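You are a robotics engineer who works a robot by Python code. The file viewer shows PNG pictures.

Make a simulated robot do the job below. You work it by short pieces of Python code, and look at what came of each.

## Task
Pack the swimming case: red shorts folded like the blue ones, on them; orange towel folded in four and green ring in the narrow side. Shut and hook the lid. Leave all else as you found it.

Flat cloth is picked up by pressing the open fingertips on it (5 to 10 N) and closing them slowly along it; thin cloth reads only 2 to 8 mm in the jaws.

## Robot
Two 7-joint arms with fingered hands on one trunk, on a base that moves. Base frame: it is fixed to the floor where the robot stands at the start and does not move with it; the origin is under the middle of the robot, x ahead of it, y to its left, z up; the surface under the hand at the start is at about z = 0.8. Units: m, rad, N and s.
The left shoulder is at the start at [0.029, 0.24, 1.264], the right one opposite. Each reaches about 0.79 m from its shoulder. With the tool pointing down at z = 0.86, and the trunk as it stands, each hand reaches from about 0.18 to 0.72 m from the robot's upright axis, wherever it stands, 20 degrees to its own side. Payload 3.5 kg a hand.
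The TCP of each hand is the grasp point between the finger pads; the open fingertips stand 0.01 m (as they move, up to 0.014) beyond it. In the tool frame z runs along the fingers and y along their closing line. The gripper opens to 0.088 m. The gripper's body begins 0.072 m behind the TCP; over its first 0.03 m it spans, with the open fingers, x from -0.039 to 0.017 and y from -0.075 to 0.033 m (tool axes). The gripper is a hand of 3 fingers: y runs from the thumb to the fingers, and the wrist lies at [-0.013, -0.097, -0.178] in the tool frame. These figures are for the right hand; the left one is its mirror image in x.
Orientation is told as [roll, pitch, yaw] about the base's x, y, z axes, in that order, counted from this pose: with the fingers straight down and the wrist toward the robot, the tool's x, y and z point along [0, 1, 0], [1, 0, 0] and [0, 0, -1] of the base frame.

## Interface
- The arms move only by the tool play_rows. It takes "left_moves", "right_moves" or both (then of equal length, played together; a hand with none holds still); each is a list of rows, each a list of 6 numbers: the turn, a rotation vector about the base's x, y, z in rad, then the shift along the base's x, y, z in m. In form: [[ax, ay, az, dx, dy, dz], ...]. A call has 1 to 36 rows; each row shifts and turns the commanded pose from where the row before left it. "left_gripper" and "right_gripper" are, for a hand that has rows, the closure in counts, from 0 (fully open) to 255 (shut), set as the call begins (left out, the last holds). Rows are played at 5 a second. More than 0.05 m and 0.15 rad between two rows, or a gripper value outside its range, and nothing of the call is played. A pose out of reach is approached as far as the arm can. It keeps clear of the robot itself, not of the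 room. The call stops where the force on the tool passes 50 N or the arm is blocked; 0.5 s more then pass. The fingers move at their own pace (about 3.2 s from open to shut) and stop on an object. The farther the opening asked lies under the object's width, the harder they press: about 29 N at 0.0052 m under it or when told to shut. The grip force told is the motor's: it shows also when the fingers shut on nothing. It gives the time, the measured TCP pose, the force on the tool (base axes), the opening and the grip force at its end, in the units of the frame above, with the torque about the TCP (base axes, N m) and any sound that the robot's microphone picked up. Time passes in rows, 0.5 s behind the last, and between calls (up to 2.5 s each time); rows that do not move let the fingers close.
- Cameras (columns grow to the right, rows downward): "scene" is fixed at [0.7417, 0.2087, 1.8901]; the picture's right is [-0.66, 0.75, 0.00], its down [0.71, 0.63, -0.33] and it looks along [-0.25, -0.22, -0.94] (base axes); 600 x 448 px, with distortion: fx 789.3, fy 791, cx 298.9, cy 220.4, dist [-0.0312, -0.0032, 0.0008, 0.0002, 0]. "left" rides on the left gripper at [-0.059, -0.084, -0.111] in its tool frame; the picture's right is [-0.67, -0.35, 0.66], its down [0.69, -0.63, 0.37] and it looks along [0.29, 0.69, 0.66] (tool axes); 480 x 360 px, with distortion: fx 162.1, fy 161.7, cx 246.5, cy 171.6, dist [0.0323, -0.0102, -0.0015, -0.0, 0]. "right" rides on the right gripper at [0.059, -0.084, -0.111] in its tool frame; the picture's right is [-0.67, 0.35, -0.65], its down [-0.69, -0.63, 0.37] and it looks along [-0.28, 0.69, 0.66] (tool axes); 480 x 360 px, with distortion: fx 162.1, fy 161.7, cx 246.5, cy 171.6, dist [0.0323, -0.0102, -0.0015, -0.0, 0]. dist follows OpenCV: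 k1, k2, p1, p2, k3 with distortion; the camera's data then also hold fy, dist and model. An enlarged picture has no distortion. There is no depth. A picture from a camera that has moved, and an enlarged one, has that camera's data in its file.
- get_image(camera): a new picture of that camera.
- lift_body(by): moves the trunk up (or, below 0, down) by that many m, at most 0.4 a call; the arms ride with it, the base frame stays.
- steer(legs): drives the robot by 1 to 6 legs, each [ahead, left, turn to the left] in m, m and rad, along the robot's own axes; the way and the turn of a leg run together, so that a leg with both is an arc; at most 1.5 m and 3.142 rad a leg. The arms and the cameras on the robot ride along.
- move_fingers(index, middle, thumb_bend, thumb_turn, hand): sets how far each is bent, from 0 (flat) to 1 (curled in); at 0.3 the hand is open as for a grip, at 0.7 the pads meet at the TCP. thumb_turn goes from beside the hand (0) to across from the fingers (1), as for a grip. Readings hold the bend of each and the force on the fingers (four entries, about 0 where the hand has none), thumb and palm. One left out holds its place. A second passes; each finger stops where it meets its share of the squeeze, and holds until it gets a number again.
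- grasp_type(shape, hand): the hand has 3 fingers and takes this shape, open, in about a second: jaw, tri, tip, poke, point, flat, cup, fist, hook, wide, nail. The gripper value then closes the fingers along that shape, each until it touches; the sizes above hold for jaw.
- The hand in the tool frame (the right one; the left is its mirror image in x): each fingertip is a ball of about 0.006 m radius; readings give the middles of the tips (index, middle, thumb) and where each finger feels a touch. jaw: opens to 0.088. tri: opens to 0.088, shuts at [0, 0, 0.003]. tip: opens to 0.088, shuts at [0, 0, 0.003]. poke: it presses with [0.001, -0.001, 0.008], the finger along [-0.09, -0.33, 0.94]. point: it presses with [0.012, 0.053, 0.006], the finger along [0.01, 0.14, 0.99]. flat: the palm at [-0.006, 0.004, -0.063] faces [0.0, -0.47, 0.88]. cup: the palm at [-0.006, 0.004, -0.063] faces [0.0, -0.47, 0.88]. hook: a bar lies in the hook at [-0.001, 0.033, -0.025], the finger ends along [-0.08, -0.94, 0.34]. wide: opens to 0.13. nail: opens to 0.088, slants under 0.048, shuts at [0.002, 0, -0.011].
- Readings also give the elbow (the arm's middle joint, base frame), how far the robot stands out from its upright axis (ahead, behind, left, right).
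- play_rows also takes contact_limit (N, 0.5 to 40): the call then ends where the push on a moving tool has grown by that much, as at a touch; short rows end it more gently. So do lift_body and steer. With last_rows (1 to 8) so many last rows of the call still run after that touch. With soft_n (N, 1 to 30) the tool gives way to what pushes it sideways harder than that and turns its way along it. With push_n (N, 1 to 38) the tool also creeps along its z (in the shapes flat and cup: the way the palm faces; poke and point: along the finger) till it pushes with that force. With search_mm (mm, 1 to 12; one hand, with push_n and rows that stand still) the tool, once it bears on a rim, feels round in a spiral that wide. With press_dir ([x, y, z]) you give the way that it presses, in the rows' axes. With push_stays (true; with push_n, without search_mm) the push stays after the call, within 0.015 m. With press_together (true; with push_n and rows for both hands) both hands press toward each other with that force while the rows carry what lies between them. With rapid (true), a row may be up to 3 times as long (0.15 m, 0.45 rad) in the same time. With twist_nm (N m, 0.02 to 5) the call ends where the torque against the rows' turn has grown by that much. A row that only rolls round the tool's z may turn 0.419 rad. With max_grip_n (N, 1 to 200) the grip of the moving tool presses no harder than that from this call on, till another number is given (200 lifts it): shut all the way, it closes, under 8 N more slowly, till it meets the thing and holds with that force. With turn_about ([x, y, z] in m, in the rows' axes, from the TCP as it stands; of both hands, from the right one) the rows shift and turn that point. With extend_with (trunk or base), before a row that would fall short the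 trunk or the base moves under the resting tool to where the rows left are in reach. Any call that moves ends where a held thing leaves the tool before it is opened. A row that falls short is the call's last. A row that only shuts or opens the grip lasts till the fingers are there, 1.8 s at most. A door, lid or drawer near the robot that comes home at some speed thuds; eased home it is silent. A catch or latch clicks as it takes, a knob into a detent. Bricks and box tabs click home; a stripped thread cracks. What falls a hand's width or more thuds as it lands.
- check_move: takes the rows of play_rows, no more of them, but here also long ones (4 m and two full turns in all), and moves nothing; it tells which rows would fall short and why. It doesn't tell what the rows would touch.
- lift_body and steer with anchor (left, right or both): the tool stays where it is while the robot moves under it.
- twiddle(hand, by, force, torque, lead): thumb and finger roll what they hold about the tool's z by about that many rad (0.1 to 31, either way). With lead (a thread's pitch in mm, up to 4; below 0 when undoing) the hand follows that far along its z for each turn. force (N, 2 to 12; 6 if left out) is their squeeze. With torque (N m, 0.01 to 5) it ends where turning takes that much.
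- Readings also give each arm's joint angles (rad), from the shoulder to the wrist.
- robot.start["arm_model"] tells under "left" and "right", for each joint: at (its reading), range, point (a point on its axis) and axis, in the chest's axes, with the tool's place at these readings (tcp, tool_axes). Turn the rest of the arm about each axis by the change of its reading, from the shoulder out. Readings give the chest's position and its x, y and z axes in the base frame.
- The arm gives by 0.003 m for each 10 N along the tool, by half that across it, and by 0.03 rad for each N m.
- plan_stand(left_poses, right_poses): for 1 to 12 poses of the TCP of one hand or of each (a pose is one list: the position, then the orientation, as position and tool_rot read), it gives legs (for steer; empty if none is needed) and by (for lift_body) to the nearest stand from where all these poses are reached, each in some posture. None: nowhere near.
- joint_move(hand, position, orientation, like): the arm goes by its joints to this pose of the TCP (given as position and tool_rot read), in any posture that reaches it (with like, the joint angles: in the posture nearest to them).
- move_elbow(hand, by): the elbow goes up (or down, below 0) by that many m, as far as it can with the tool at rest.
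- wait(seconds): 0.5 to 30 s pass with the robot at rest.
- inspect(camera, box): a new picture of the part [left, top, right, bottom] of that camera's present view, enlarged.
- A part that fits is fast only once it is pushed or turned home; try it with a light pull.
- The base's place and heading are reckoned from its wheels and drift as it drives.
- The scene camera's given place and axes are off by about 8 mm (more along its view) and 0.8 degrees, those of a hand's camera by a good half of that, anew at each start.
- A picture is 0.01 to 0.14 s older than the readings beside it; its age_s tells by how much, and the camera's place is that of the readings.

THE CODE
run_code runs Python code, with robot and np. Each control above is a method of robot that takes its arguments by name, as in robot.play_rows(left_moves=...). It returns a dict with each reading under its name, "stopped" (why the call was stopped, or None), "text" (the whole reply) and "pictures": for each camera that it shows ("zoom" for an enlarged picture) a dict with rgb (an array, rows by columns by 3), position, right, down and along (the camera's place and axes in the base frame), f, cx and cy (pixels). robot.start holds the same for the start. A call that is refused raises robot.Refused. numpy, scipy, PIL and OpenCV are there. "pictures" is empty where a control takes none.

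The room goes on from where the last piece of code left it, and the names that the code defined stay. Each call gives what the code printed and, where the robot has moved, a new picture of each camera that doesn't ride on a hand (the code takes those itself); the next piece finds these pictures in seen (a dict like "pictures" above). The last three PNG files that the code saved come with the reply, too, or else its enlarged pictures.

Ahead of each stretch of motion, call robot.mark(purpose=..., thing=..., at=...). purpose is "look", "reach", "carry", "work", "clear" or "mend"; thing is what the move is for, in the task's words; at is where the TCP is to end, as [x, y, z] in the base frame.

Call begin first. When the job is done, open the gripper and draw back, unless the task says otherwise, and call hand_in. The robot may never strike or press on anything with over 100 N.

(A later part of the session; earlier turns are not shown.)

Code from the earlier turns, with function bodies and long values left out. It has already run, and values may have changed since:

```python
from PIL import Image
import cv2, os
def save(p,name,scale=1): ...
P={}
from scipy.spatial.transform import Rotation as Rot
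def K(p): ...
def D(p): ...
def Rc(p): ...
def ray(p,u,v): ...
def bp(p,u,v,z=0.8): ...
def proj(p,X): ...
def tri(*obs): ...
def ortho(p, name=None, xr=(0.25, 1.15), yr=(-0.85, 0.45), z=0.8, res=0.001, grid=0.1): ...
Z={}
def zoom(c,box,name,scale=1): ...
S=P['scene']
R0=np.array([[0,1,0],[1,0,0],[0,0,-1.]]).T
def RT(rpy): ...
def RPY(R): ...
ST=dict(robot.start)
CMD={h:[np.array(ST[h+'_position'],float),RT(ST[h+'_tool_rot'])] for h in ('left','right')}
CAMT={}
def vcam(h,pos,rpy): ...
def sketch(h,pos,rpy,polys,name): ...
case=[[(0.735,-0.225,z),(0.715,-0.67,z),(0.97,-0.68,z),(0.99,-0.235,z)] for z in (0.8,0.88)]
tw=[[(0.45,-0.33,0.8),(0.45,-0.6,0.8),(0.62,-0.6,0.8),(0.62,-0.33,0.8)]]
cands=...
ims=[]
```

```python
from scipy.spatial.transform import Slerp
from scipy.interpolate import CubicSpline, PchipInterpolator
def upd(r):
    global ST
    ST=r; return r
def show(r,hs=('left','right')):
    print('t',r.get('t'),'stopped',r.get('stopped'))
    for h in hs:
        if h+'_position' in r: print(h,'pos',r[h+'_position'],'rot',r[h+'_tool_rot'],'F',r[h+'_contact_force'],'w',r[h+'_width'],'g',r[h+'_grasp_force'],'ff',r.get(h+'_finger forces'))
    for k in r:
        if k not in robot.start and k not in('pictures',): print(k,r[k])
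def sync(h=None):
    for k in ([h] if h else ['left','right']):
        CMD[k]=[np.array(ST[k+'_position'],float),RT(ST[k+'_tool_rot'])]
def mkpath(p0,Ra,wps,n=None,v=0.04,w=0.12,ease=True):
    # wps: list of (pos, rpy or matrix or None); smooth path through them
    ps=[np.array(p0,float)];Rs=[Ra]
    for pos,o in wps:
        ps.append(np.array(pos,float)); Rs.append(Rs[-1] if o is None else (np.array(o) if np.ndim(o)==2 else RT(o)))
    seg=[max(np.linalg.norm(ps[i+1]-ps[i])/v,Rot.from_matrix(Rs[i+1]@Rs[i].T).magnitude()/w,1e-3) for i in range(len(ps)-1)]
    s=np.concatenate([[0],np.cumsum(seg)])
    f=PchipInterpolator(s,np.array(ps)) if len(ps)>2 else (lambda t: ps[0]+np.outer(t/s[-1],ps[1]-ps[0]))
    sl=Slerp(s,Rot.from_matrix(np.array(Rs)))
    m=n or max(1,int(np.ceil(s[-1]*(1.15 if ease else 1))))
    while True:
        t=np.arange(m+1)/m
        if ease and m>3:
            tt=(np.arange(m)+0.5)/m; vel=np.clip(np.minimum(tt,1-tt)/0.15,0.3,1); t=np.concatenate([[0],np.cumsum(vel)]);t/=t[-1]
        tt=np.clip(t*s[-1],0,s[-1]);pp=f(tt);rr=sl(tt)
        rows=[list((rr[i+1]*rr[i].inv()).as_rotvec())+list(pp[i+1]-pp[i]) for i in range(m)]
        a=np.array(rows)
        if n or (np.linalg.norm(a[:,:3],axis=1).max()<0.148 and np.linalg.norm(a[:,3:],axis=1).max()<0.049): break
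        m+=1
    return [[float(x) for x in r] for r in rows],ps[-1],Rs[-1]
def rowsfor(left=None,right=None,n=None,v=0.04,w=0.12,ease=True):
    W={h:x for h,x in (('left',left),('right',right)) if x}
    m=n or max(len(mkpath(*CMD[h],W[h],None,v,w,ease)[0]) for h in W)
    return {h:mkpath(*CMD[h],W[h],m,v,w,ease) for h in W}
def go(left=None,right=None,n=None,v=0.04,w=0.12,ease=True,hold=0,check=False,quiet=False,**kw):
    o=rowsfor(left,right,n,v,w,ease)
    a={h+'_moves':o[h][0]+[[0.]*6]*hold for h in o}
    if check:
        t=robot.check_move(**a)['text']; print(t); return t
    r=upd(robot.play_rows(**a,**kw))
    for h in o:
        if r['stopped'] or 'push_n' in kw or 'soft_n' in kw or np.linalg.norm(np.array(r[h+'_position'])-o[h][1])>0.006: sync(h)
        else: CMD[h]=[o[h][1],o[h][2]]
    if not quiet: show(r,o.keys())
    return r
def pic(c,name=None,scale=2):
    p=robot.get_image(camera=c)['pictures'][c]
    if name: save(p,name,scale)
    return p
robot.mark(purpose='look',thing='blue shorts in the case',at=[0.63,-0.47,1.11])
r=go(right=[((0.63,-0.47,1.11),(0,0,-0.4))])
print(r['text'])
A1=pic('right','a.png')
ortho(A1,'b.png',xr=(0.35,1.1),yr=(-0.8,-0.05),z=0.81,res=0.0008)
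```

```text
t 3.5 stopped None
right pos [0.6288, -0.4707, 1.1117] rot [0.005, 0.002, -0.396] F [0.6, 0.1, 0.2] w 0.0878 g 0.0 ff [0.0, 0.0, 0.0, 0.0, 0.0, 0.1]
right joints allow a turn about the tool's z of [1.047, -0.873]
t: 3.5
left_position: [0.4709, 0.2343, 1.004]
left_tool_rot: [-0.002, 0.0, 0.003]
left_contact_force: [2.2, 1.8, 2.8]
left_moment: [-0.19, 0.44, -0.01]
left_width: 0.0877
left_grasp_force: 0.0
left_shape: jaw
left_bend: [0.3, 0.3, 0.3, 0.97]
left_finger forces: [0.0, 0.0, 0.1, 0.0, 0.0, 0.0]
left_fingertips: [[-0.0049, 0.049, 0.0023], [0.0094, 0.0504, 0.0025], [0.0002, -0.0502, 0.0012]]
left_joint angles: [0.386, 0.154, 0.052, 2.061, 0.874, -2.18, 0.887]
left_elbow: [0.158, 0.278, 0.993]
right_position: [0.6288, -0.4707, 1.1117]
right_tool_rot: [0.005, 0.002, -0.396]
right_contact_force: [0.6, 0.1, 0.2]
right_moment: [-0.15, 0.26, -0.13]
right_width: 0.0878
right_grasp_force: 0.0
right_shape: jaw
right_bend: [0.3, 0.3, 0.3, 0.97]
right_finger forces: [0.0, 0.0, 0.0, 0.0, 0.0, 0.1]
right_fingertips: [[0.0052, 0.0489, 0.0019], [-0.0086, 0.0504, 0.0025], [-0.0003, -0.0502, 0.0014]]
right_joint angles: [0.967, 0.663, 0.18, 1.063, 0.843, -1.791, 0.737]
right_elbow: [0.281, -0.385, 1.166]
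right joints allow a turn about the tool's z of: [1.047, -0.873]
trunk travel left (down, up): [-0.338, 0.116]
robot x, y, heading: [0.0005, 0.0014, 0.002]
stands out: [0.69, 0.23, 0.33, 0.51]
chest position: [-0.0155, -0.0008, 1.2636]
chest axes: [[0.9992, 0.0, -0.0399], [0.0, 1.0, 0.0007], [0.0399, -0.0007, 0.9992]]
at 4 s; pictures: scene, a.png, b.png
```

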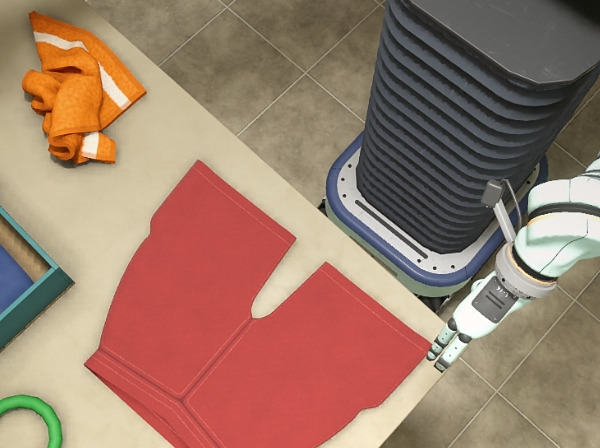

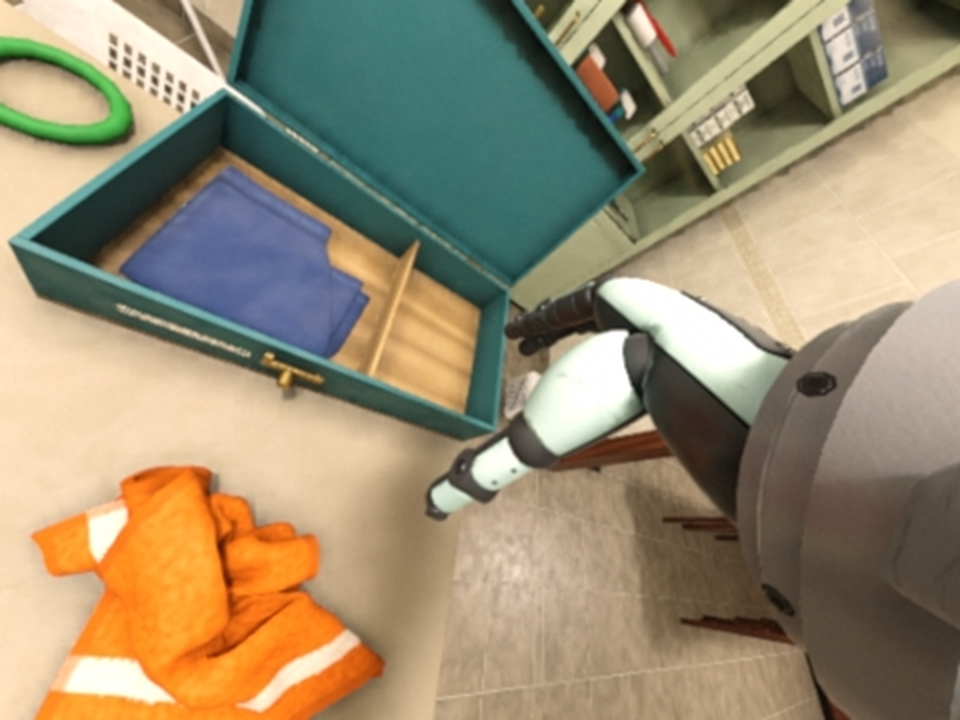

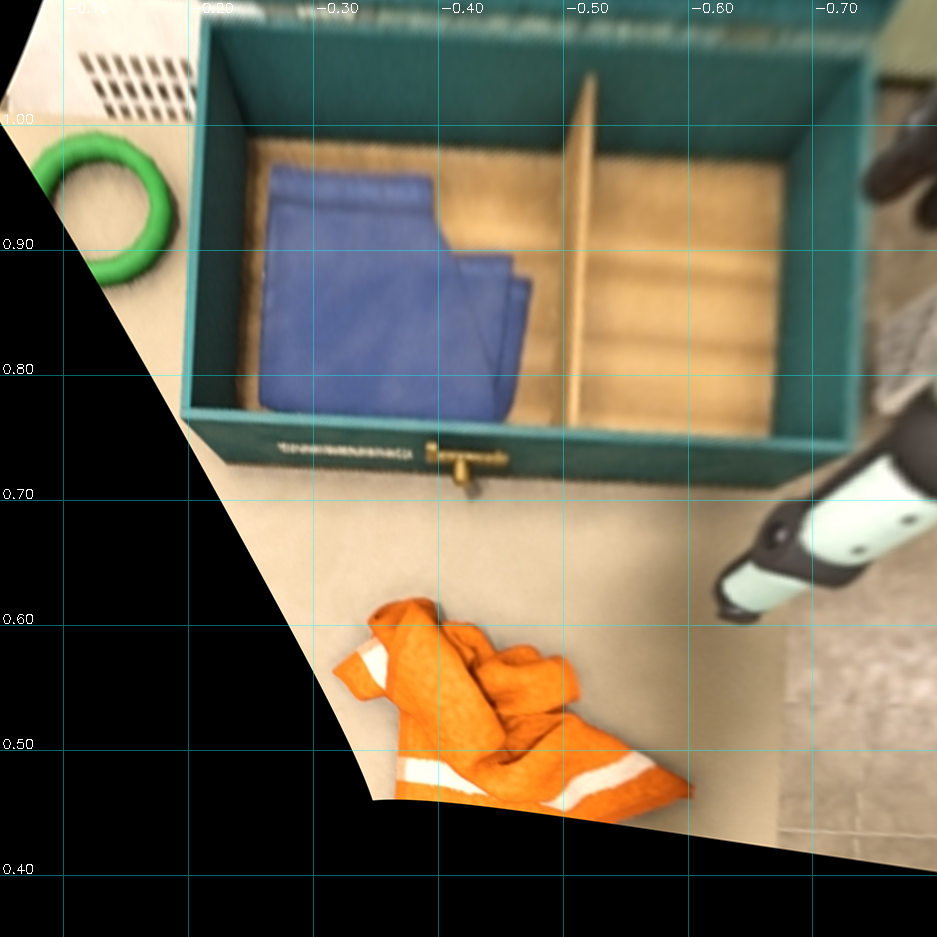

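```python
Z['blue']=zoom('right',[50,70,200,190],'z1.png',1.6)
Z['hook']=zoom('right',[110,160,190,220],'z2.png',1.4)
Z['lid']=zoom('right',[100,0,340,180],'z3.png',1.6)
```

```text
at 4 s; pictures: z1.png, z2.png, z3.png
```

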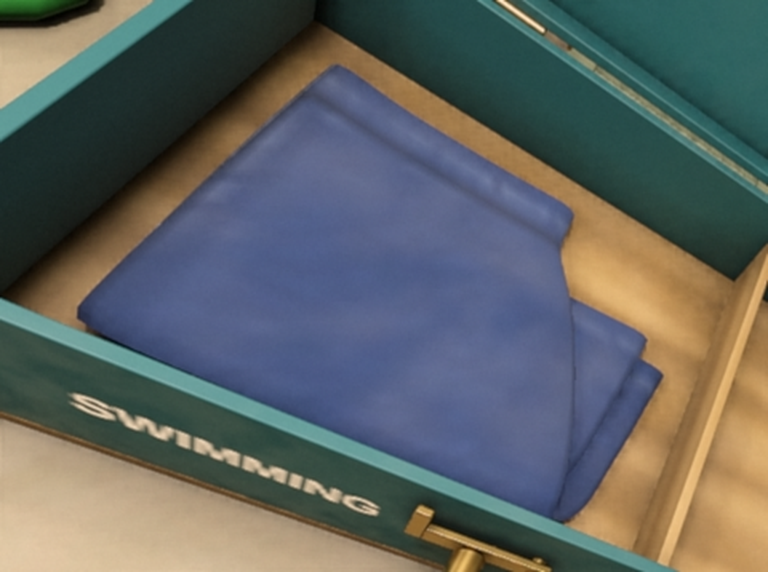

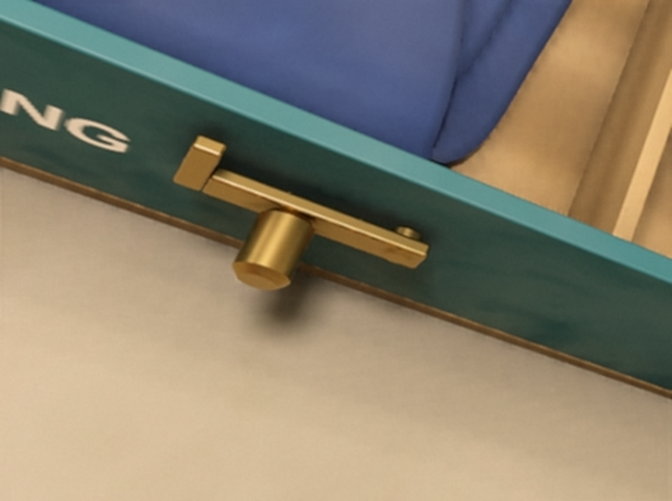

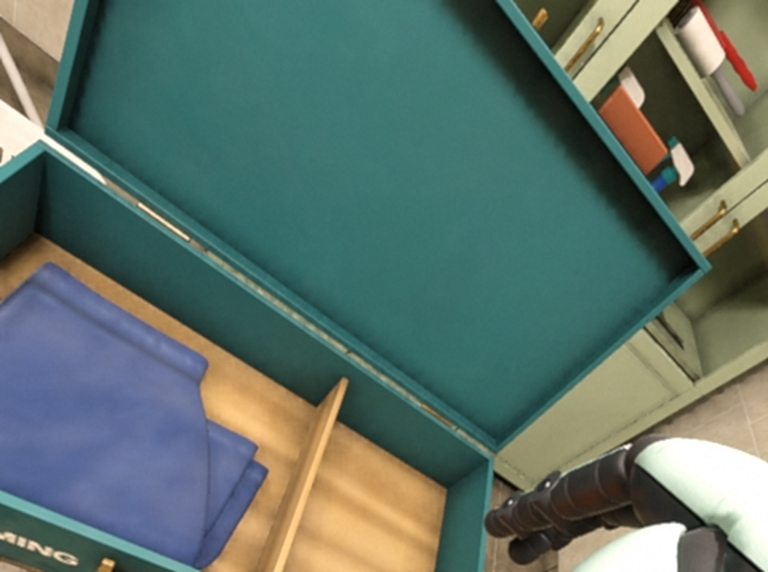

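```python
from scipy.optimize import least_squares
AM=robot.start['arm_model']
def fk(h,q):
    m=AM[h];R=np.eye(3);t=np.zeros(3);pts=[]
    for i in range(7):
        a=np.array(m['axis'][i]);a=a/np.linalg.norm(a);p=np.array(m['point'][i])
        pts.append(R@p+t)
        Ri=Rot.from_rotvec(a*(q[i]-m['at'][i])).as_matrix()
        t=t+R@(p-Ri@p);R=R@Ri
    return R@np.array(m['tcp'])+t,R@np.array(m['tool_axes']).T,np.array(pts)
def chest(base=None,dz=0):
    if base is None: return np.array(ST['chest position']),np.array(ST['chest axes']).T
    Rz=Rot.from_euler('z',base[2]).as_matrix()
    return np.array([base[0],base[1],0])+Rz@np.array([-0.0164,0,1.2633+dz]),Rz@np.array(robot.start['chest axes']).T
def ik(h,pos,rpy,ch,q0=None,reg=0.01):
    c,C=ch;R=rpy if np.ndim(rpy)==2 else RT(rpy)
    pt=C.T@(np.array(pos)-c);Rt=C.T@R
    q0=np.array(AM[h]['at'] if q0 is None else q0,float);rg=np.array(AM[h]['range'])
    def f(q):
        p,Rr,_=fk(h,q);return np.concatenate([(p-pt)*10,Rot.from_matrix(Rr@Rt.T).as_rotvec()*2,reg*(q-q0)])
    s=least_squares(f,np.clip(q0,rg[:,0]+0.06,rg[:,1]-0.06),bounds=(rg[:,0]+0.05,rg[:,1]-0.05))
    p,Rr,pts=fk(h,s.x)
    return s.x,np.linalg.norm(p-pt),Rot.from_matrix(Rr@Rt.T).magnitude(),(pts@C.T+c)
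def ikpath(h,poses,ch,q0=None,pr=True):
    q=q0;out=[]
    for pos,rpy in poses:
        q,e,er,pts=ik(h,pos,rpy,ch,q);out.append((q,e,er,pts))
        if pr: print(h,np.round(pos,2),'q',np.round(q,2),'err %.3f %.2f'%(e,er),'elbow',np.round(pts[3],2),'wrist',np.round(pts[5],2))
    return out
np.set_printoptions(suppress=True,precision=4,linewidth=160)
# landmarks of the red shorts
L0,R0p=P['left'],P['right']
print('hemL',tri((S,868/2,692/2),(L0,665/2,455/2)))
print('hemR',tri((S,397/2,319/2),(R0p,427/2,475/2)))
print('inL',tri((S,652/2,523/2),(L0,904/2,285/2),(R0p,186/2,301/2)))
print('inR',tri((S,592/2,477/2),(R0p,251/2,351/2)))
print('crotch',tri((S,507/2,634/2),(L0,758/2,194/2),(R0p,330/2,256/2)))
print('waistR',tri((S,169/2,730/2),(L0,704/2,49/2),(R0p,484/2,262/2)))
print('waistL',tri((L0,548/2,222/2),(R0p,354/2,109/2)))
h=np.pi/2
LP=[((0.78,0.11,0.81),(0,0,-h)),((0.78,0.0,0.93),(0,0,-h)),((0.785,-0.11,0.82),(0,0,-h))]
RP=[((0.5,0.19,0.81),(0,0,h)),((0.5,0.0,0.99),(0,0,h)),((0.505,-0.19,0.82),(0,0,h))]
print(robot.plan_stand(left_poses=[list(a)+list(b) for a,b in LP],right_poses=[list(a)+list(b) for a,b in RP])['text'])
for base in [(0.2,-0.1,0),(0.2,-0.05,-0.25)]:
    print(base)
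    ch=chest(base,-0.1)
    ikpath('left',[((0.7,0.12,0.9),(0,0,-0.8))]+LP,ch);ikpath('right',[((0.55,0.0,0.9),(0,0,0.8))]+RP,ch)
```

```text
hemL (array([0.4698, 0.2204, 0.8009]), [0.002, 0.002])
hemR (array([ 0.4843, -0.222 ,  0.7996]), [0.0005, 0.0005])
inL (array([0.4755, 0.0267, 0.7985]), [0.0018, 0.0035, 0.0022])
inR (array([ 0.4787, -0.0289,  0.7954]), [0.0011, 0.0011])
crotch (array([0.6059, 0.0018, 0.7974]), [0.001, 0.0007, 0.0006])
waistR (array([ 0.8101, -0.1283,  0.804 ]), [0.0039, 0.0045, 0.0042])
waistL (array([0.8089, 0.1366, 0.8081]), [0.0006, 0.0006])
legs: [[0.225, 0.0, 0.0], [0.0, 0.0, -0.262]]
by: -0.2
(0.2, -0.1, 0)
left [0.7  0.12 0.9 ] q [ 0.54  0.24  0.17  1.74  1.4  -2.16  0.16] err 0.000 0.00 elbow [0.4  0.2  0.92] wrist [0.64 0.2  1.08]
left [0.78 0.11 0.81] q [ 1.08  0.3   0.16  0.38  1.39 -1.85 -1.14] err 0.000 0.00 elbow [0.51 0.18 1.05] wrist [0.79 0.21 0.99]
left [0.78 0.   0.93] q [ 1.1   0.17  0.07  0.85  1.58 -2.15 -0.52] err 0.000 0.00 elbow [0.51 0.13 1.05] wrist [0.79 0.1  1.11]
left [ 0.78 -0.11  0.82] q [ 1.29  0.   -0.25  0.19  1.49 -1.4  -1.06] err 0.007 0.03 elbow [0.52 0.06 1.09] wrist [ 0.78 -0.01  1.  ]
right [0.55 0.   0.9 ] q [ 0.39 -0.26 -0.63  1.93  0.73 -2.1   0.72] err 0.000 0.00 elbow [ 0.33 -0.24  0.9 ] wrist [ 0.49 -0.08  1.08]
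right [0.5  0.19 0.81] q [ 0.95 -0.35 -1.02  1.    1.13 -1.2   0.02] err 0.000 0.00 elbow [ 0.42 -0.18  0.99] wrist [0.51 0.09 0.99]
right [0.5  0.   0.99] q [ 1.18  0.37 -0.95  2.01  1.69 -1.57  0.59] err 0.000 0.00 elbow [ 0.52 -0.37  1.07] wrist [ 0.51 -0.1   1.17]
right [ 0.5  -0.19  0.82] q [ 0.52  0.83 -0.85  2.13  1.56 -1.3  -0.14] err 0.000 0.00 elbow [ 0.37 -0.54  0.98] wrist [ 0.52 -0.29  1.  ]
(0.2, -0.05, -0.25)
left [0.7  0.12 0.9 ] q [ 0.33  0.33  0.26  2.    1.44 -2.19  0.36] err 0.000 0.00 elbow [0.42 0.24 0.9 ] wrist [0.64 0.2  1.08]
left [0.78 0.11 0.81] q [ 0.67  0.35  0.31  1.08  1.55 -2.14 -0.69] err 0.000 0.00 elbow [0.51 0.21 0.96] wrist [0.79 0.21 0.99]
left [0.78 0.   0.93] q [ 0.85  0.3   0.12  1.26  1.71 -2.28 -0.2 ] err 0.000 0.00 elbow [0.54 0.17 0.99] wrist [0.79 0.1  1.11]
left [ 0.78 -0.11  0.82] q [ 0.93  0.13 -0.05  0.81  1.31 -1.66 -0.65] err 0.000 0.00 elbow [0.54 0.11 1.  ] wrist [ 0.8  -0.01  1.  ]
right [0.55 0.   0.9 ] q [ 0.42 -0.29 -0.66  1.87  0.85 -2.07  0.56] err 0.000 0.00 elbow [ 0.3  -0.21  0.91] wrist [ 0.49 -0.08  1.08]
right [0.5  0.19 0.81] q [ 1.13 -0.35 -1.3   1.02  1.43 -1.05 -0.07] err 0.000 0.00 elbow [ 0.41 -0.18  1.02] wrist [0.51 0.09 0.99]
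right [0.5  0.   0.99] q [ 1.37  0.39 -1.12  1.93  1.83 -1.31  0.29] err 0.000 0.00 elbow [ 0.47 -0.38  1.12] wrist [ 0.51 -0.1   1.17]
right [ 0.5  -0.19  0.82] q [ 0.82  0.8  -1.11  1.93  1.79 -1.19 -0.42] err 0.000 0.00 elbow [ 0.33 -0.51  1.03] wrist [ 0.52 -0.29  1.  ]
at 4 s; pictures: scene
```

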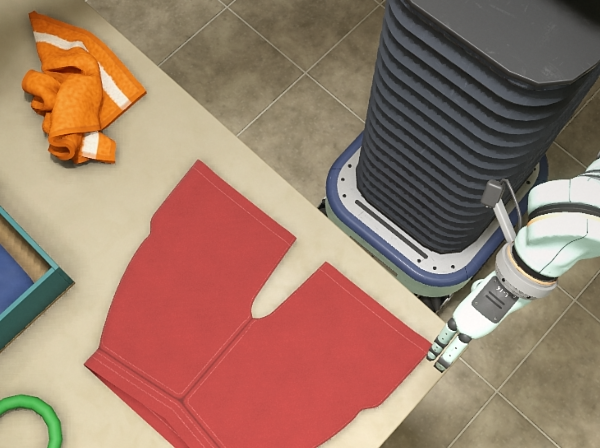

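```python
print(tri((S,686/2,358/2),(R0p,76/2,663/2)),tri((S,688/2,391/2),(R0p,57/2,636/2)),tri((S,699/2,331/2),(R0p,75/2,690/2)))
im=ortho(S,None,xr=(-0.3,0.4),yr=(-0.35,0.35),z=0.2,res=0.001,grid=0.05)
im2=ortho(S,None,xr=(-0.3,0.4),yr=(-0.35,0.35),z=0.95,res=0.001,grid=0.05)
Image.fromarray(np.hstack([im,im2])).save('a.png')
def hyp(base,dz,left=None,right=None,pr=True):
    c1,C1=chest(base,dz);c0,C0=chest()
    T=lambda W:[(c0+C0@C1.T@(np.array(p)-c1),C0@C1.T@RT(o)) for p,o in W]
    a={}
    for hh,W in (('left',left),('right',right)):
        if W:
            p0,Ra=CMD[hh];rows=[]
            for p,R in T(W):
                rows.append([float(x) for x in list(Rot.from_matrix(R@Ra.T).as_rotvec())+list(p-p0)]);p0,Ra=p,R
            a[hh+'_moves']=rows
    t=robot.check_move(**a)['text']
    if pr: print(base,dz,t)
    return t
LP=[((0.7,0.18,0.95),(0,0,-0.9)),((0.775,0.11,0.86),(0,0,-h)),((0.775,0.11,0.80),(0,0,-h)),((0.775,0.0,0.92),(0,0,-h)),((0.78,-0.11,0.82),(0,0,-h))]
RP=[((0.55,-0.1,0.95),(0,0,0.8)),((0.5,0.19,0.86),(0,0,h)),((0.5,0.19,0.80),(0,0,h)),((0.5,0.0,0.99),(0,0,h)),((0.505,-0.19,0.82),(0,0,h))]
for base,dz in [((0.2,-0.04,-0.2),-0.1),((0.2,-0.04,-0.1),-0.1),((0.2,-0.04,-0.2),-0.05),((0.2,-0.04,-0.2),-0.15),((0.19,-0.0,-0.25),-0.1)]:
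    hyp(base,dz,LP,RP)
```

```text
(array([ 0.2257, -0.1242,  0.4087]), [0.004, 0.004]) (array([ 0.2477, -0.0927,  0.4198]), [0.0126, 0.0126]) (array([ 0.2015, -0.1381,  0.4115]), [0.0039, 0.0039])
(0.2, -0.04, -0.2) -0.1 every row is in reach
left fingertips at the last pose, as now bent (base frame): [[0.587, -0.003, 0.92], [0.601, -0.001, 0.919], [0.572, 0.095, 0.921]]
right fingertips at the last pose, as now bent (base frame): [[0.314, -0.04, 0.92], [0.327, -0.037, 0.919], [0.338, -0.136, 0.92]]
(0.2, -0.04, -0.1) -0.1 left hand would fall short: row 5 (row 5: the arm is stretched; short by 0.005 m and 0.0 rad; the last pose is in reach with the trunk moved by -0.1 m; with extend_with the robot looks for a place from which the rows are in reach)
left fingertips at the last pose, as now bent (base frame): [[0.584, -0.062, 0.92], [0.598, -0.061, 0.919], [0.579, 0.037, 0.921]]
right fingertips at the last pose, as now bent (base frame): [[0.308, -0.072, 0.92], [0.322, -0.069, 0.919], [0.323, -0.17, 0.921]]
(0.2, -0.04, -0.2) -0.05 right hand would fall short: row 3 (row 3: the arm would meet the robot's body; short by 0.019 m and 0.0 rad; another posture of the arm reaches the last pose; with extend_with the robot looks for a place from which the rows are in reach)
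left fingertips at the last pose, as now bent (base frame): [[0.587, -0.003, 0.87], [0.601, -0.001, 0.869], [0.572, 0.095, 0.871]]
right fingertips at the last pose, as now bent (base frame): [[0.314, -0.04, 0.87], [0.327, -0.037, 0.869], [0.338, -0.136, 0.87]]
(0.2, -0.04, -0.2) -0.15 every row is in reach
left fingertips at the last pose, as now bent (base frame): [[0.587, -0.003, 0.97], [0.601, -0.001, 0.969], [0.572, 0.095, 0.971]]
right fingertips at the last pose, as now bent (base frame): [[0.314, -0.04, 0.97], [0.327, -0.037, 0.969], [0.338, -0.136, 0.97]]
(0.19, -0.0, -0.25) -0.1 every row is in reach
left fingertips at the last pose, as now bent (base frame): [[0.606, -0.01, 0.92], [0.62, -0.008, 0.919], [0.586, 0.087, 0.921]]
right fingertips at the last pose, as now bent (base frame): [[0.335, -0.061, 0.92], [0.348, -0.057, 0.919], [0.364, -0.156, 0.92]]
at 4 s; pictures: scene, a.png
```

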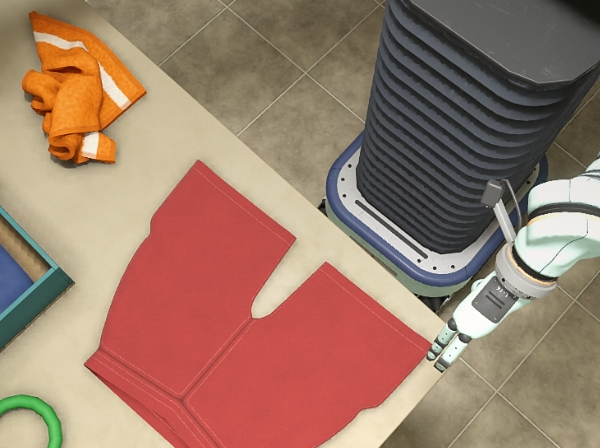

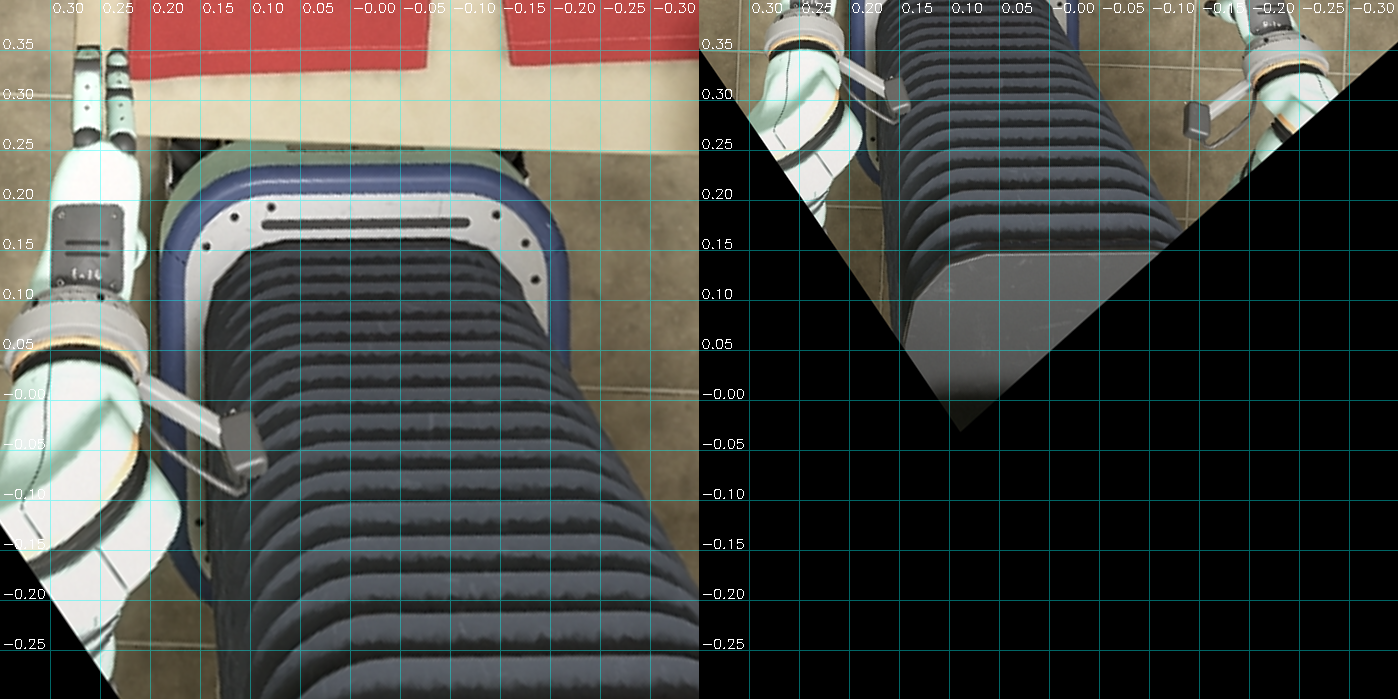

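```python
print(tri((S,688/2,391/2),(R0p,76/2,663/2)),tri((S,686/2,358/2),(R0p,75/2,690/2)))
robot.mark(purpose='reach',thing='red shorts',at=[0.775,0.11,0.81])
r=upd(robot.lift_body(by=-0.11)); sync(); print(r['text'])
```

```text
(array([ 0.1918, -0.1358,  0.2309]), [0.0057, 0.0057]) (array([ 0.1747, -0.1567,  0.2634]), [0.0048, 0.0048])
t: 5.4
left_position: [0.4703, 0.2339, 0.8955]
left_tool_rot: [-0.002, 0.0, 0.003]
left_contact_force: [1.7, 2.5, 0.9]
left_moment: [-0.27, 0.26, -0.07]
left_width: 0.0877
left_grasp_force: 0.1
left_shape: jaw
left_bend: [0.3, 0.3, 0.3, 0.97]
left_finger forces: [0.0, 0.0, 0.1, 0.1, 0.0, 0.1]
left_fingertips: [[-0.0049, 0.049, 0.0023], [0.0094, 0.0504, 0.0025], [0.0002, -0.0502, 0.0012]]
left_joint angles: [0.469, -0.122, 0.251, 2.196, 0.738, -2.302, 0.66]
left_elbow: [0.174, 0.198, 0.872]
right_position: [0.6279, -0.4714, 1.0028]
right_tool_rot: [0.0, 0.004, -0.398]
right_contact_force: [0.6, 0.8, -0.4]
right_moment: [-0.19, 0.13, -0.09]
right_width: 0.0878
right_grasp_force: 0.0
right_shape: jaw
right_bend: [0.3, 0.3, 0.3, 0.97]
right_finger forces: [0.0, 0.0, 0.1, 0.1, 0.0, 0.1]
right_fingertips: [[0.0052, 0.0489, 0.0019], [-0.0086, 0.0504, 0.0025], [-0.0003, -0.0502, 0.0014]]
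right_joint angles: [0.986, 0.606, 0.367, 1.265, 0.824, -1.99, 0.749]
right_elbow: [0.304, -0.373, 1.022]
trunk travel left (down, up): [-0.228, 0.226]
robot x, y, heading: [0.0006, 0.0014, 0.002]
stands out: [0.69, 0.23, 0.31, 0.51]
chest position: [0.0144, -0.0012, 1.1519]
chest axes: [[0.9904, 0.0002, -0.1383], [0.0, 1.0, 0.001], [0.1383, -0.001, 0.9904]]
at 5 s; pictures: scene
```

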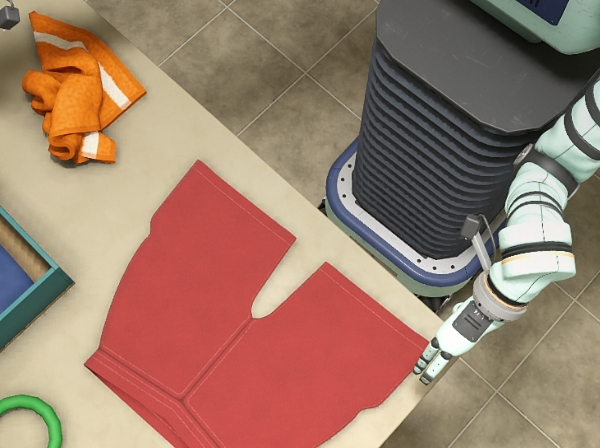

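```python
S1=pic('scene')
ims=[]
for z in (0.7,0.8):
    ims.append(np.hstack([ortho(S,None,xr=(-0.15,0.3),yr=(-0.25,0.3),z=z+0.11,res=0.001,grid=0.05),ortho(S1,None,xr=(-0.15,0.3),yr=(-0.25,0.3),z=z,res=0.001,grid=0.05)]))
Image.fromarray(np.vstack(ims)).save('a.png')
def chest(base=None,dz=0):
    c,C=np.array(ST['chest position']),np.array(ST['chest axes']).T
    if base is None: return c,C
    b0=ST['robot x, y, heading'];Rz=Rot.from_euler('z',base[2]-b0[2]).as_matrix()
    Rp=Rot.from_rotvec(C[:,1]*(-dz*0.9)).as_matrix()
    fw=np.array([np.cos(b0[2]),np.sin(b0[2]),0])
    return np.array([base[0],base[1],0])+Rz@(c-np.array([b0[0],b0[1],0])+np.array([0,0,dz])-0.27*dz*fw),Rz@Rp@C
for base in [(0.18,-0.03,-0.2),(0.19,-0.03,-0.15),(0.17,-0.02,-0.2),(0.18,-0.0,-0.1)]:
    hyp(base,0,LP,RP)
```

```text
(0.18, -0.03, -0.2) 0 every row is in reach
left fingertips at the last pose, as now bent (base frame): [[0.609, -0.004, 0.818], [0.623, -0.003, 0.817], [0.594, 0.094, 0.819]]
right fingertips at the last pose, as now bent (base frame): [[0.337, -0.042, 0.817], [0.351, -0.038, 0.816], [0.362, -0.138, 0.817]]
(0.19, -0.03, -0.15) 0 every row is in reach
left fingertips at the last pose, as now bent (base frame): [[0.598, -0.036, 0.818], [0.612, -0.035, 0.817], [0.588, 0.062, 0.819]]
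right fingertips at the last pose, as now bent (base frame): [[0.325, -0.061, 0.817], [0.339, -0.057, 0.816], [0.345, -0.158, 0.817]]
(0.17, -0.02, -0.2) 0 every row is in reach
left fingertips at the last pose, as now bent (base frame): [[0.621, -0.012, 0.818], [0.635, -0.01, 0.817], [0.606, 0.086, 0.819]]
right fingertips at the last pose, as now bent (base frame): [[0.349, -0.05, 0.817], [0.363, -0.046, 0.816], [0.374, -0.146, 0.817]]
(0.18, -0.0, -0.1) 0 every row is in reach
left fingertips at the last pose, as now bent (base frame): [[0.608, -0.095, 0.818], [0.622, -0.094, 0.817], [0.603, 0.004, 0.819]]
right fingertips at the last pose, as now bent (base frame): [[0.334, -0.105, 0.817], [0.348, -0.103, 0.816], [0.349, -0.203, 0.817]]
at 5 s; pictures: scene, a.png
```

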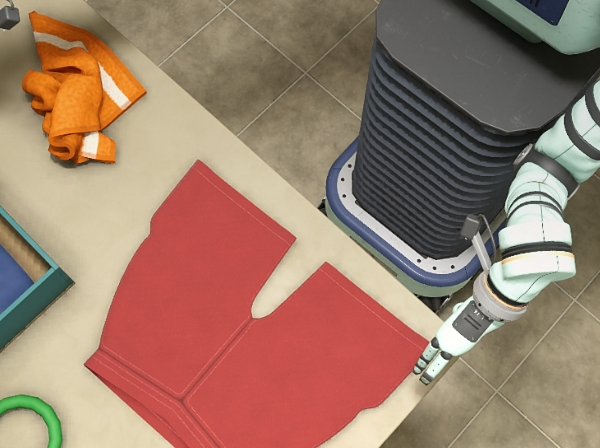

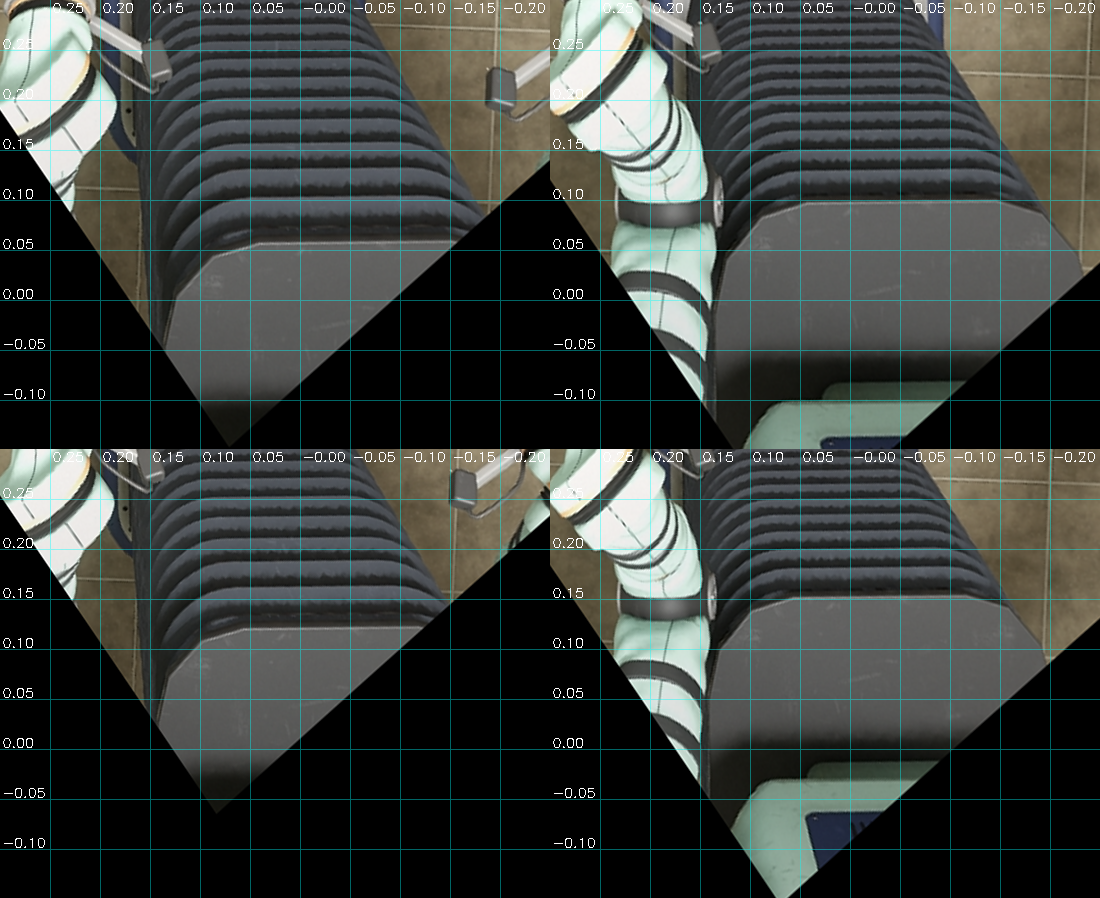

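```python
def rel(base,pos,rpy):
    b0=ST['robot x, y, heading'];a=b0[2]-base[2];Rz=Rot.from_euler('z',a).as_matrix()
    p=Rz@(np.array(pos)-np.array([base[0],base[1],0]))+np.array([b0[0],b0[1],0])
    return p,Rz@RT(rpy)
def leg(base):
    b0=ST['robot x, y, heading'];th=base[2]-b0[2];a=-(b0[2]+th/2)
    d=np.array([base[0]-b0[0],base[1]-b0[1]]);c,s=np.cos(a),np.sin(a)
    k=1 if abs(th)<1e-6 else (th/2)/np.sin(th/2)
    return [float(k*(c*d[0]-s*d[1])),float(k*(s*d[0]+c*d[1])),float(th)]
B1=(0.18,-0.02,-0.15)
Lw=[rel(B1,(0.775,0.125,0.90),(0,0,-h))]
Rw=[rel(B1,(0.55,-0.12,0.96),(0,0,0.7)),rel(B1,(0.50,0.17,0.88),(0,0,h))]
t=go(Lw,Rw,check=True)
print(leg(B1))
if 'every row' in t:
    robot.mark(purpose='reach',thing='red shorts',at=[0.775,0.11,0.81])
    r=go(Lw,Rw,left_gripper=135,right_gripper=135)
    print(r['text'])
    a=pic('left','a.png');b=pic('right','b.png')
```

```text
every row is in reach
left fingertips at the last pose, as now bent (base frame): [[0.568, 0.186, 0.898], [0.582, 0.187, 0.897], [0.558, 0.285, 0.899]]
right fingertips at the last pose, as now bent (base frame): [[0.277, 0.286, 0.877], [0.291, 0.289, 0.876], [0.297, 0.189, 0.878]]
[0.18066505200762858, -0.008085728026945143, -0.152]
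t 12.0 stopped None
left pos [0.5655, 0.2351, 0.8999] rot [0.002, -0.003, -1.419] F [-0.3, 0.4, 1.8] w 0.0414 g 0.1 ff [0.1, 0.1, 0.0, 0.0, 0.0, 0.1]
right pos [0.2894, 0.2386, 0.8787] rot [0.0, -0.004, 1.716] F [0.6, -0.2, 0.0] w 0.0418 g 0.1 ff [0.1, 0.0, 0.0, 0.0, 0.0, 0.0]
left joints allow a turn about the tool's z of [1.222, -1.047]
right joints allow a turn about the tool's z of [1.047, -0.873]
t: 12.0
left_position: [0.5655, 0.2351, 0.8999]
left_tool_rot: [0.002, -0.003, -1.419]
left_contact_force: [-0.3, 0.4, 1.8]
left_moment: [0.12, 0.0, 0.1]
left_width: 0.0414
left_grasp_force: 0.1
left_shape: jaw
left_bend: [0.51, 0.52, 0.5, 1.0]
left_finger forces: [0.1, 0.1, 0.0, 0.0, 0.0, 0.1]
left_fingertips: [[-0.0043, 0.0273, 0.0025], [0.0086, 0.0264, 0.0034], [-0.0003, -0.0264, 0.0014]]
left_joint angles: [0.88, 0.513, 0.005, 1.274, 1.922, -2.215, -0.312]
left_elbow: [0.291, 0.348, 0.98]
right_position: [0.2894, 0.2386, 0.8787]
right_tool_rot: [0.0, -0.004, 1.716]
right_contact_force: [0.6, -0.2, 0.0]
right_moment: [-0.03, 0.14, -0.01]
right_width: 0.0418
right_grasp_force: 0.1
right_shape: jaw
right_bend: [0.51, 0.52, 0.5, 1.0]
right_finger forces: [0.1, 0.0, 0.0, 0.0, 0.0, 0.0]
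right_fingertips: [[0.0051, 0.0278, 0.0041], [-0.0096, 0.0271, 0.003], [0.0008, -0.0276, 0.0015]]
right_joint angles: [1.213, -0.049, -1.124, 1.55, 1.41, -1.382, 0.332]
right_elbow: [0.314, -0.14, 1.004]
left joints allow a turn about the tool's z of: [1.222, -1.047]
right joints allow a turn about the tool's z of: [1.047, -0.873]
trunk travel left (down, up): [-0.228, 0.226]
robot x, y, heading: [0.0005, 0.0014, 0.002]
stands out: [0.62, 0.23, 0.42, 0.31]
chest position: [0.0151, 0.0016, 1.151]
chest axes: [[0.9902, -0.0002, -0.1397], [0.0, 1.0, -0.0014], [0.1397, 0.0014, 0.9902]]
at 12 s; pictures: scene, a.png, b.png
```

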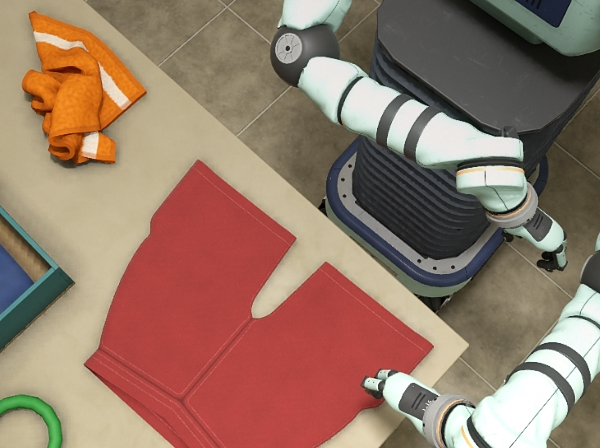

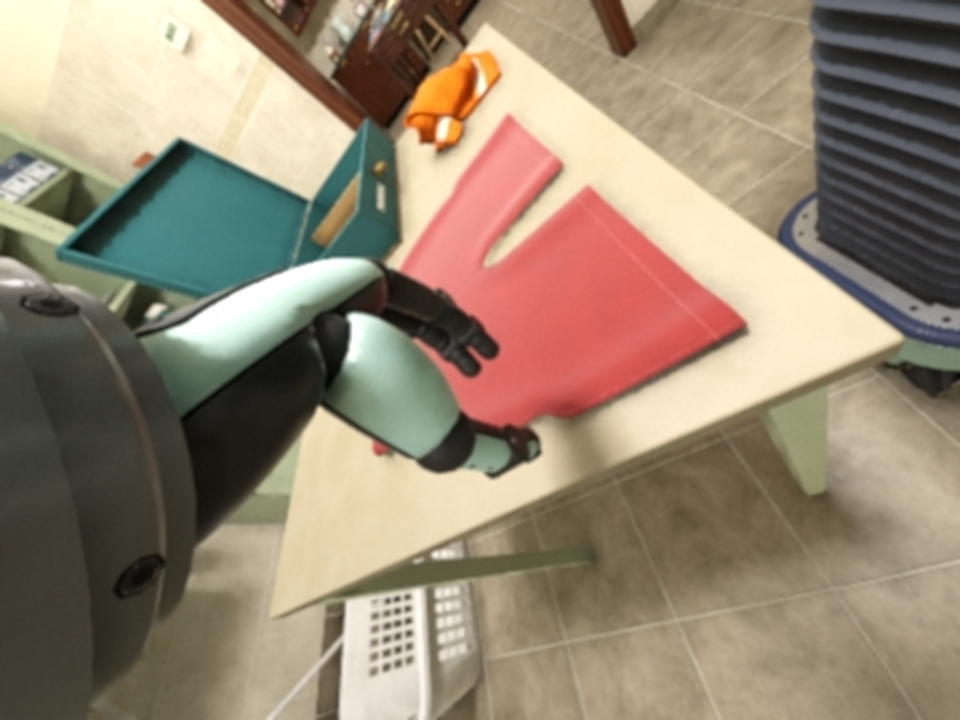

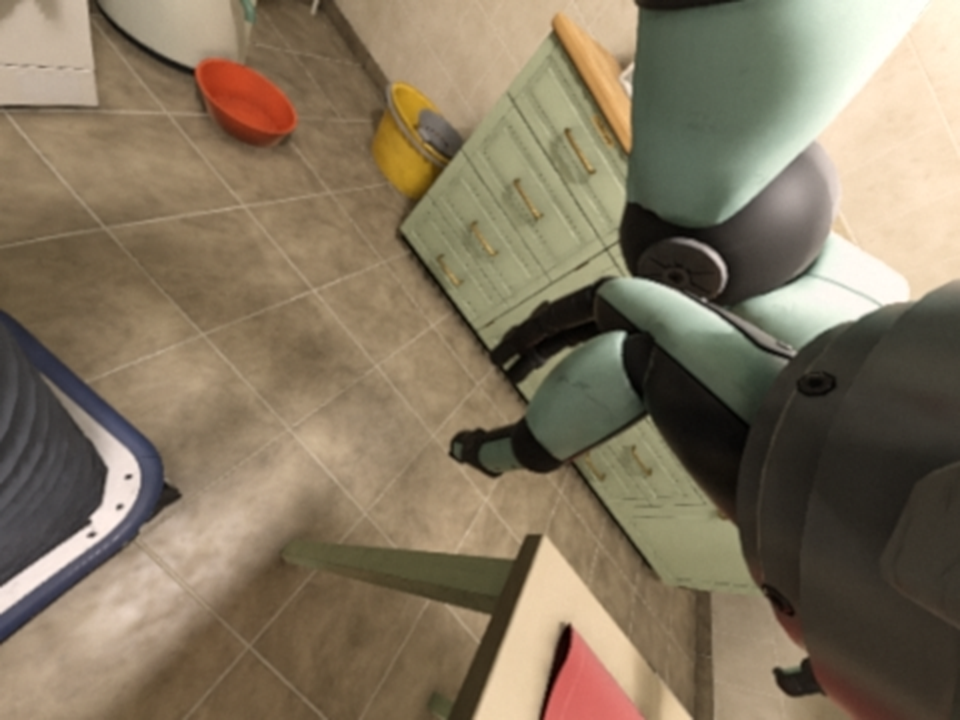

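```python
A2=a;A3=b
def bpy(p,u,v,y):
    d=ray(p,u,v); o=np.array(p['position'],float); return o+d*(y-o[1])/d[1]
def bpx(p,u,v,x):
    d=ray(p,u,v); o=np.array(p['position'],float); return o+d*(x-o[0])/d[0]
fr=[bpy(A2,u/2,v/2,-0.08) for u,v in [(818,225),(813,100),(811,5)]]
print(fr)
print('table corner',tri((A2,904/2,340/2),(A3,541/2,535/2),(L0,667/2,526/2)))
print('leg foot',tri((A2,815/2,492/2),(A3,287/2,552/2)))
if max(f[0] for f in fr)<0.215:
    r=upd(robot.steer(legs=[leg(B1)])); sync(); show(r); print(r['robot x, y, heading'],r['left_elbow'],r['right_elbow'])
    A4=pic('left','a.png');A5=pic('right','b.png')
```

```text
[array([ 0.1926, -0.08  ,  0.3272]), array([ 0.196 , -0.08  ,  0.5889]), array([ 0.195 , -0.08  ,  0.7019])]
table corner (array([0.424 , 0.2599, 0.7996]), [0.0016, 0.0051, 0.0052])
leg foot (array([ 0.4678,  0.2455, -0.0302]), [0.0047, 0.0047])
t 14.0 stopped None
left pos [0.7787, 0.1238, 0.8991] rot [-0.002, -0.004, -1.571] F [-0.2, 0.2, 2.1] w 0.0414 g 0.0 ff [0.1, 0.0, 0.1, 0.2, 0.0, 0.1]
right pos [0.5065, 0.1688, 0.8781] rot [0.002, -0.004, 1.564] F [0.3, -0.7, 0.4] w 0.0418 g 0.3 ff [0.0, 0.1, 0.0, 0.0, 0.0, 0.0]
[0.1821, -0.0284, -0.149] [0.523, 0.277, 0.98] [0.4719, -0.208, 1.004]
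at 14 s; pictures: scene, a.png, b.png
```

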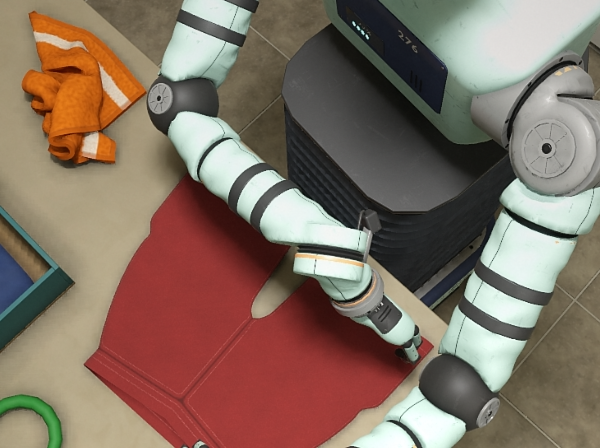

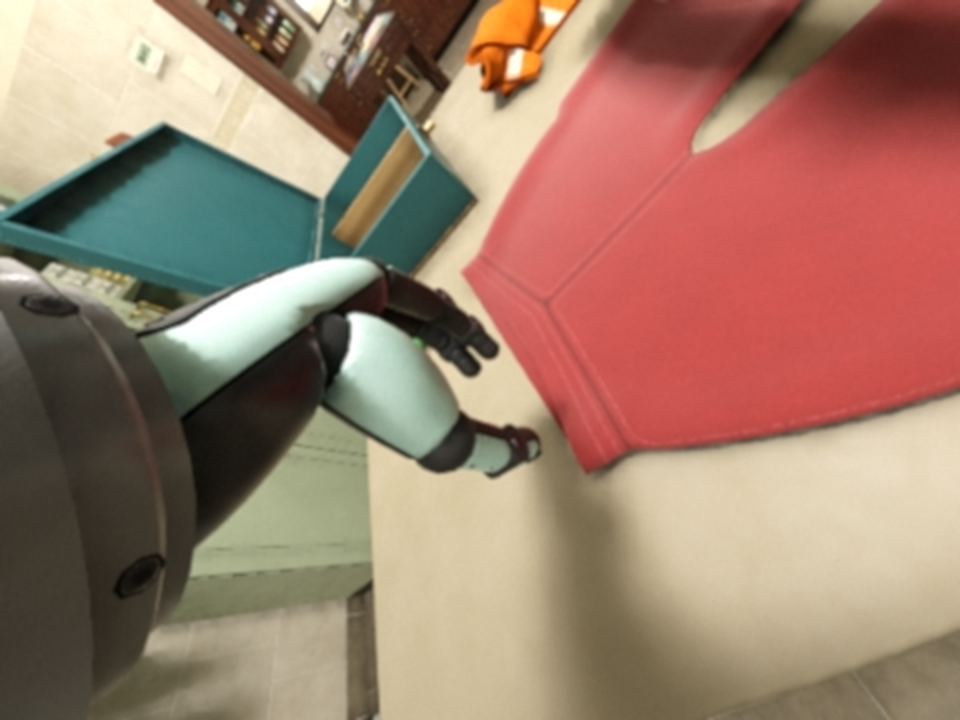

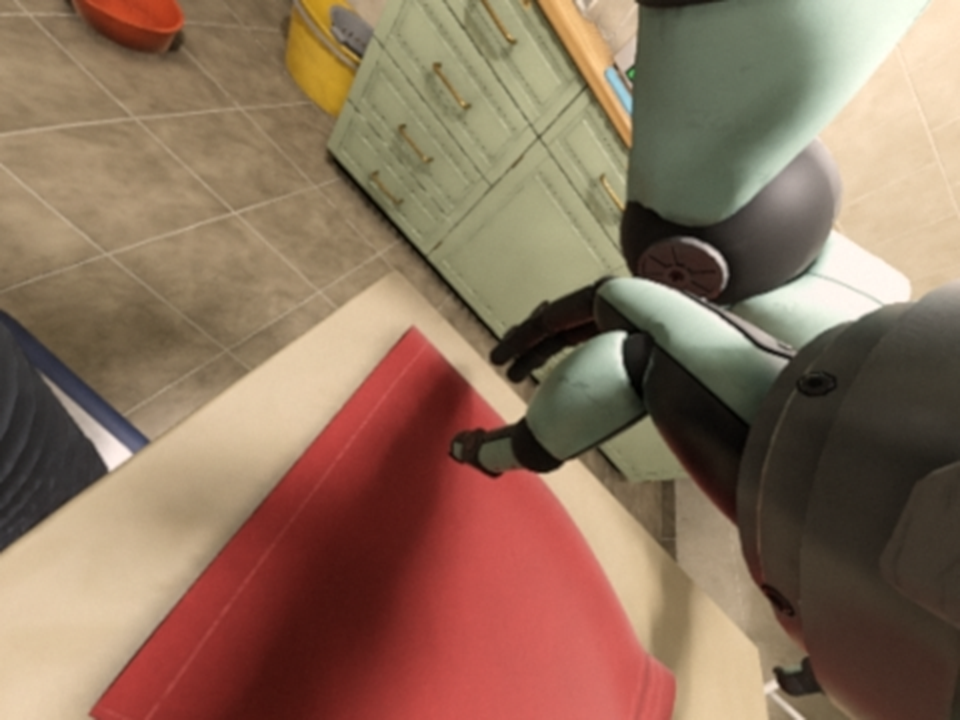

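```python
i1=ortho(A4,None,xr=(0.55,0.9),yr=(-0.2,0.25),z=0.805,res=0.0007,grid=0.05)
i2=ortho(A5,None,xr=(0.4,0.75),yr=(-0.15,0.3),z=0.805,res=0.0007,grid=0.05)
Image.fromarray(np.hstack([i1,i2])).save('a.png')
print('waistL',tri((A4,588/2,472/2),(L0,548/2,222/2),(R0p,354/2,109/2)))
print('waistL band',tri((A4,630/2,449/2),(L0,558/2,235/2),(R0p,341/2,114/2)))
print('hemL',tri((A5,414/2,326/2),(A2,745/2,324/2),(A3,568/2,625/2)))
Z['w']=zoom('left',[260,180,360,260],'z1.png',1.5)
```

```text
waistL (array([0.7961, 0.1361, 0.8145]), [0.0055, 0.0034, 0.0049])
waistL band (array([0.7691, 0.138 , 0.8093]), [0.0065, 0.0037, 0.0085])
hemL (array([0.4627, 0.2256, 0.811 ]), [0.0049, 0.0041, 0.0053])
at 14 s; pictures: a.png, z1.png
```

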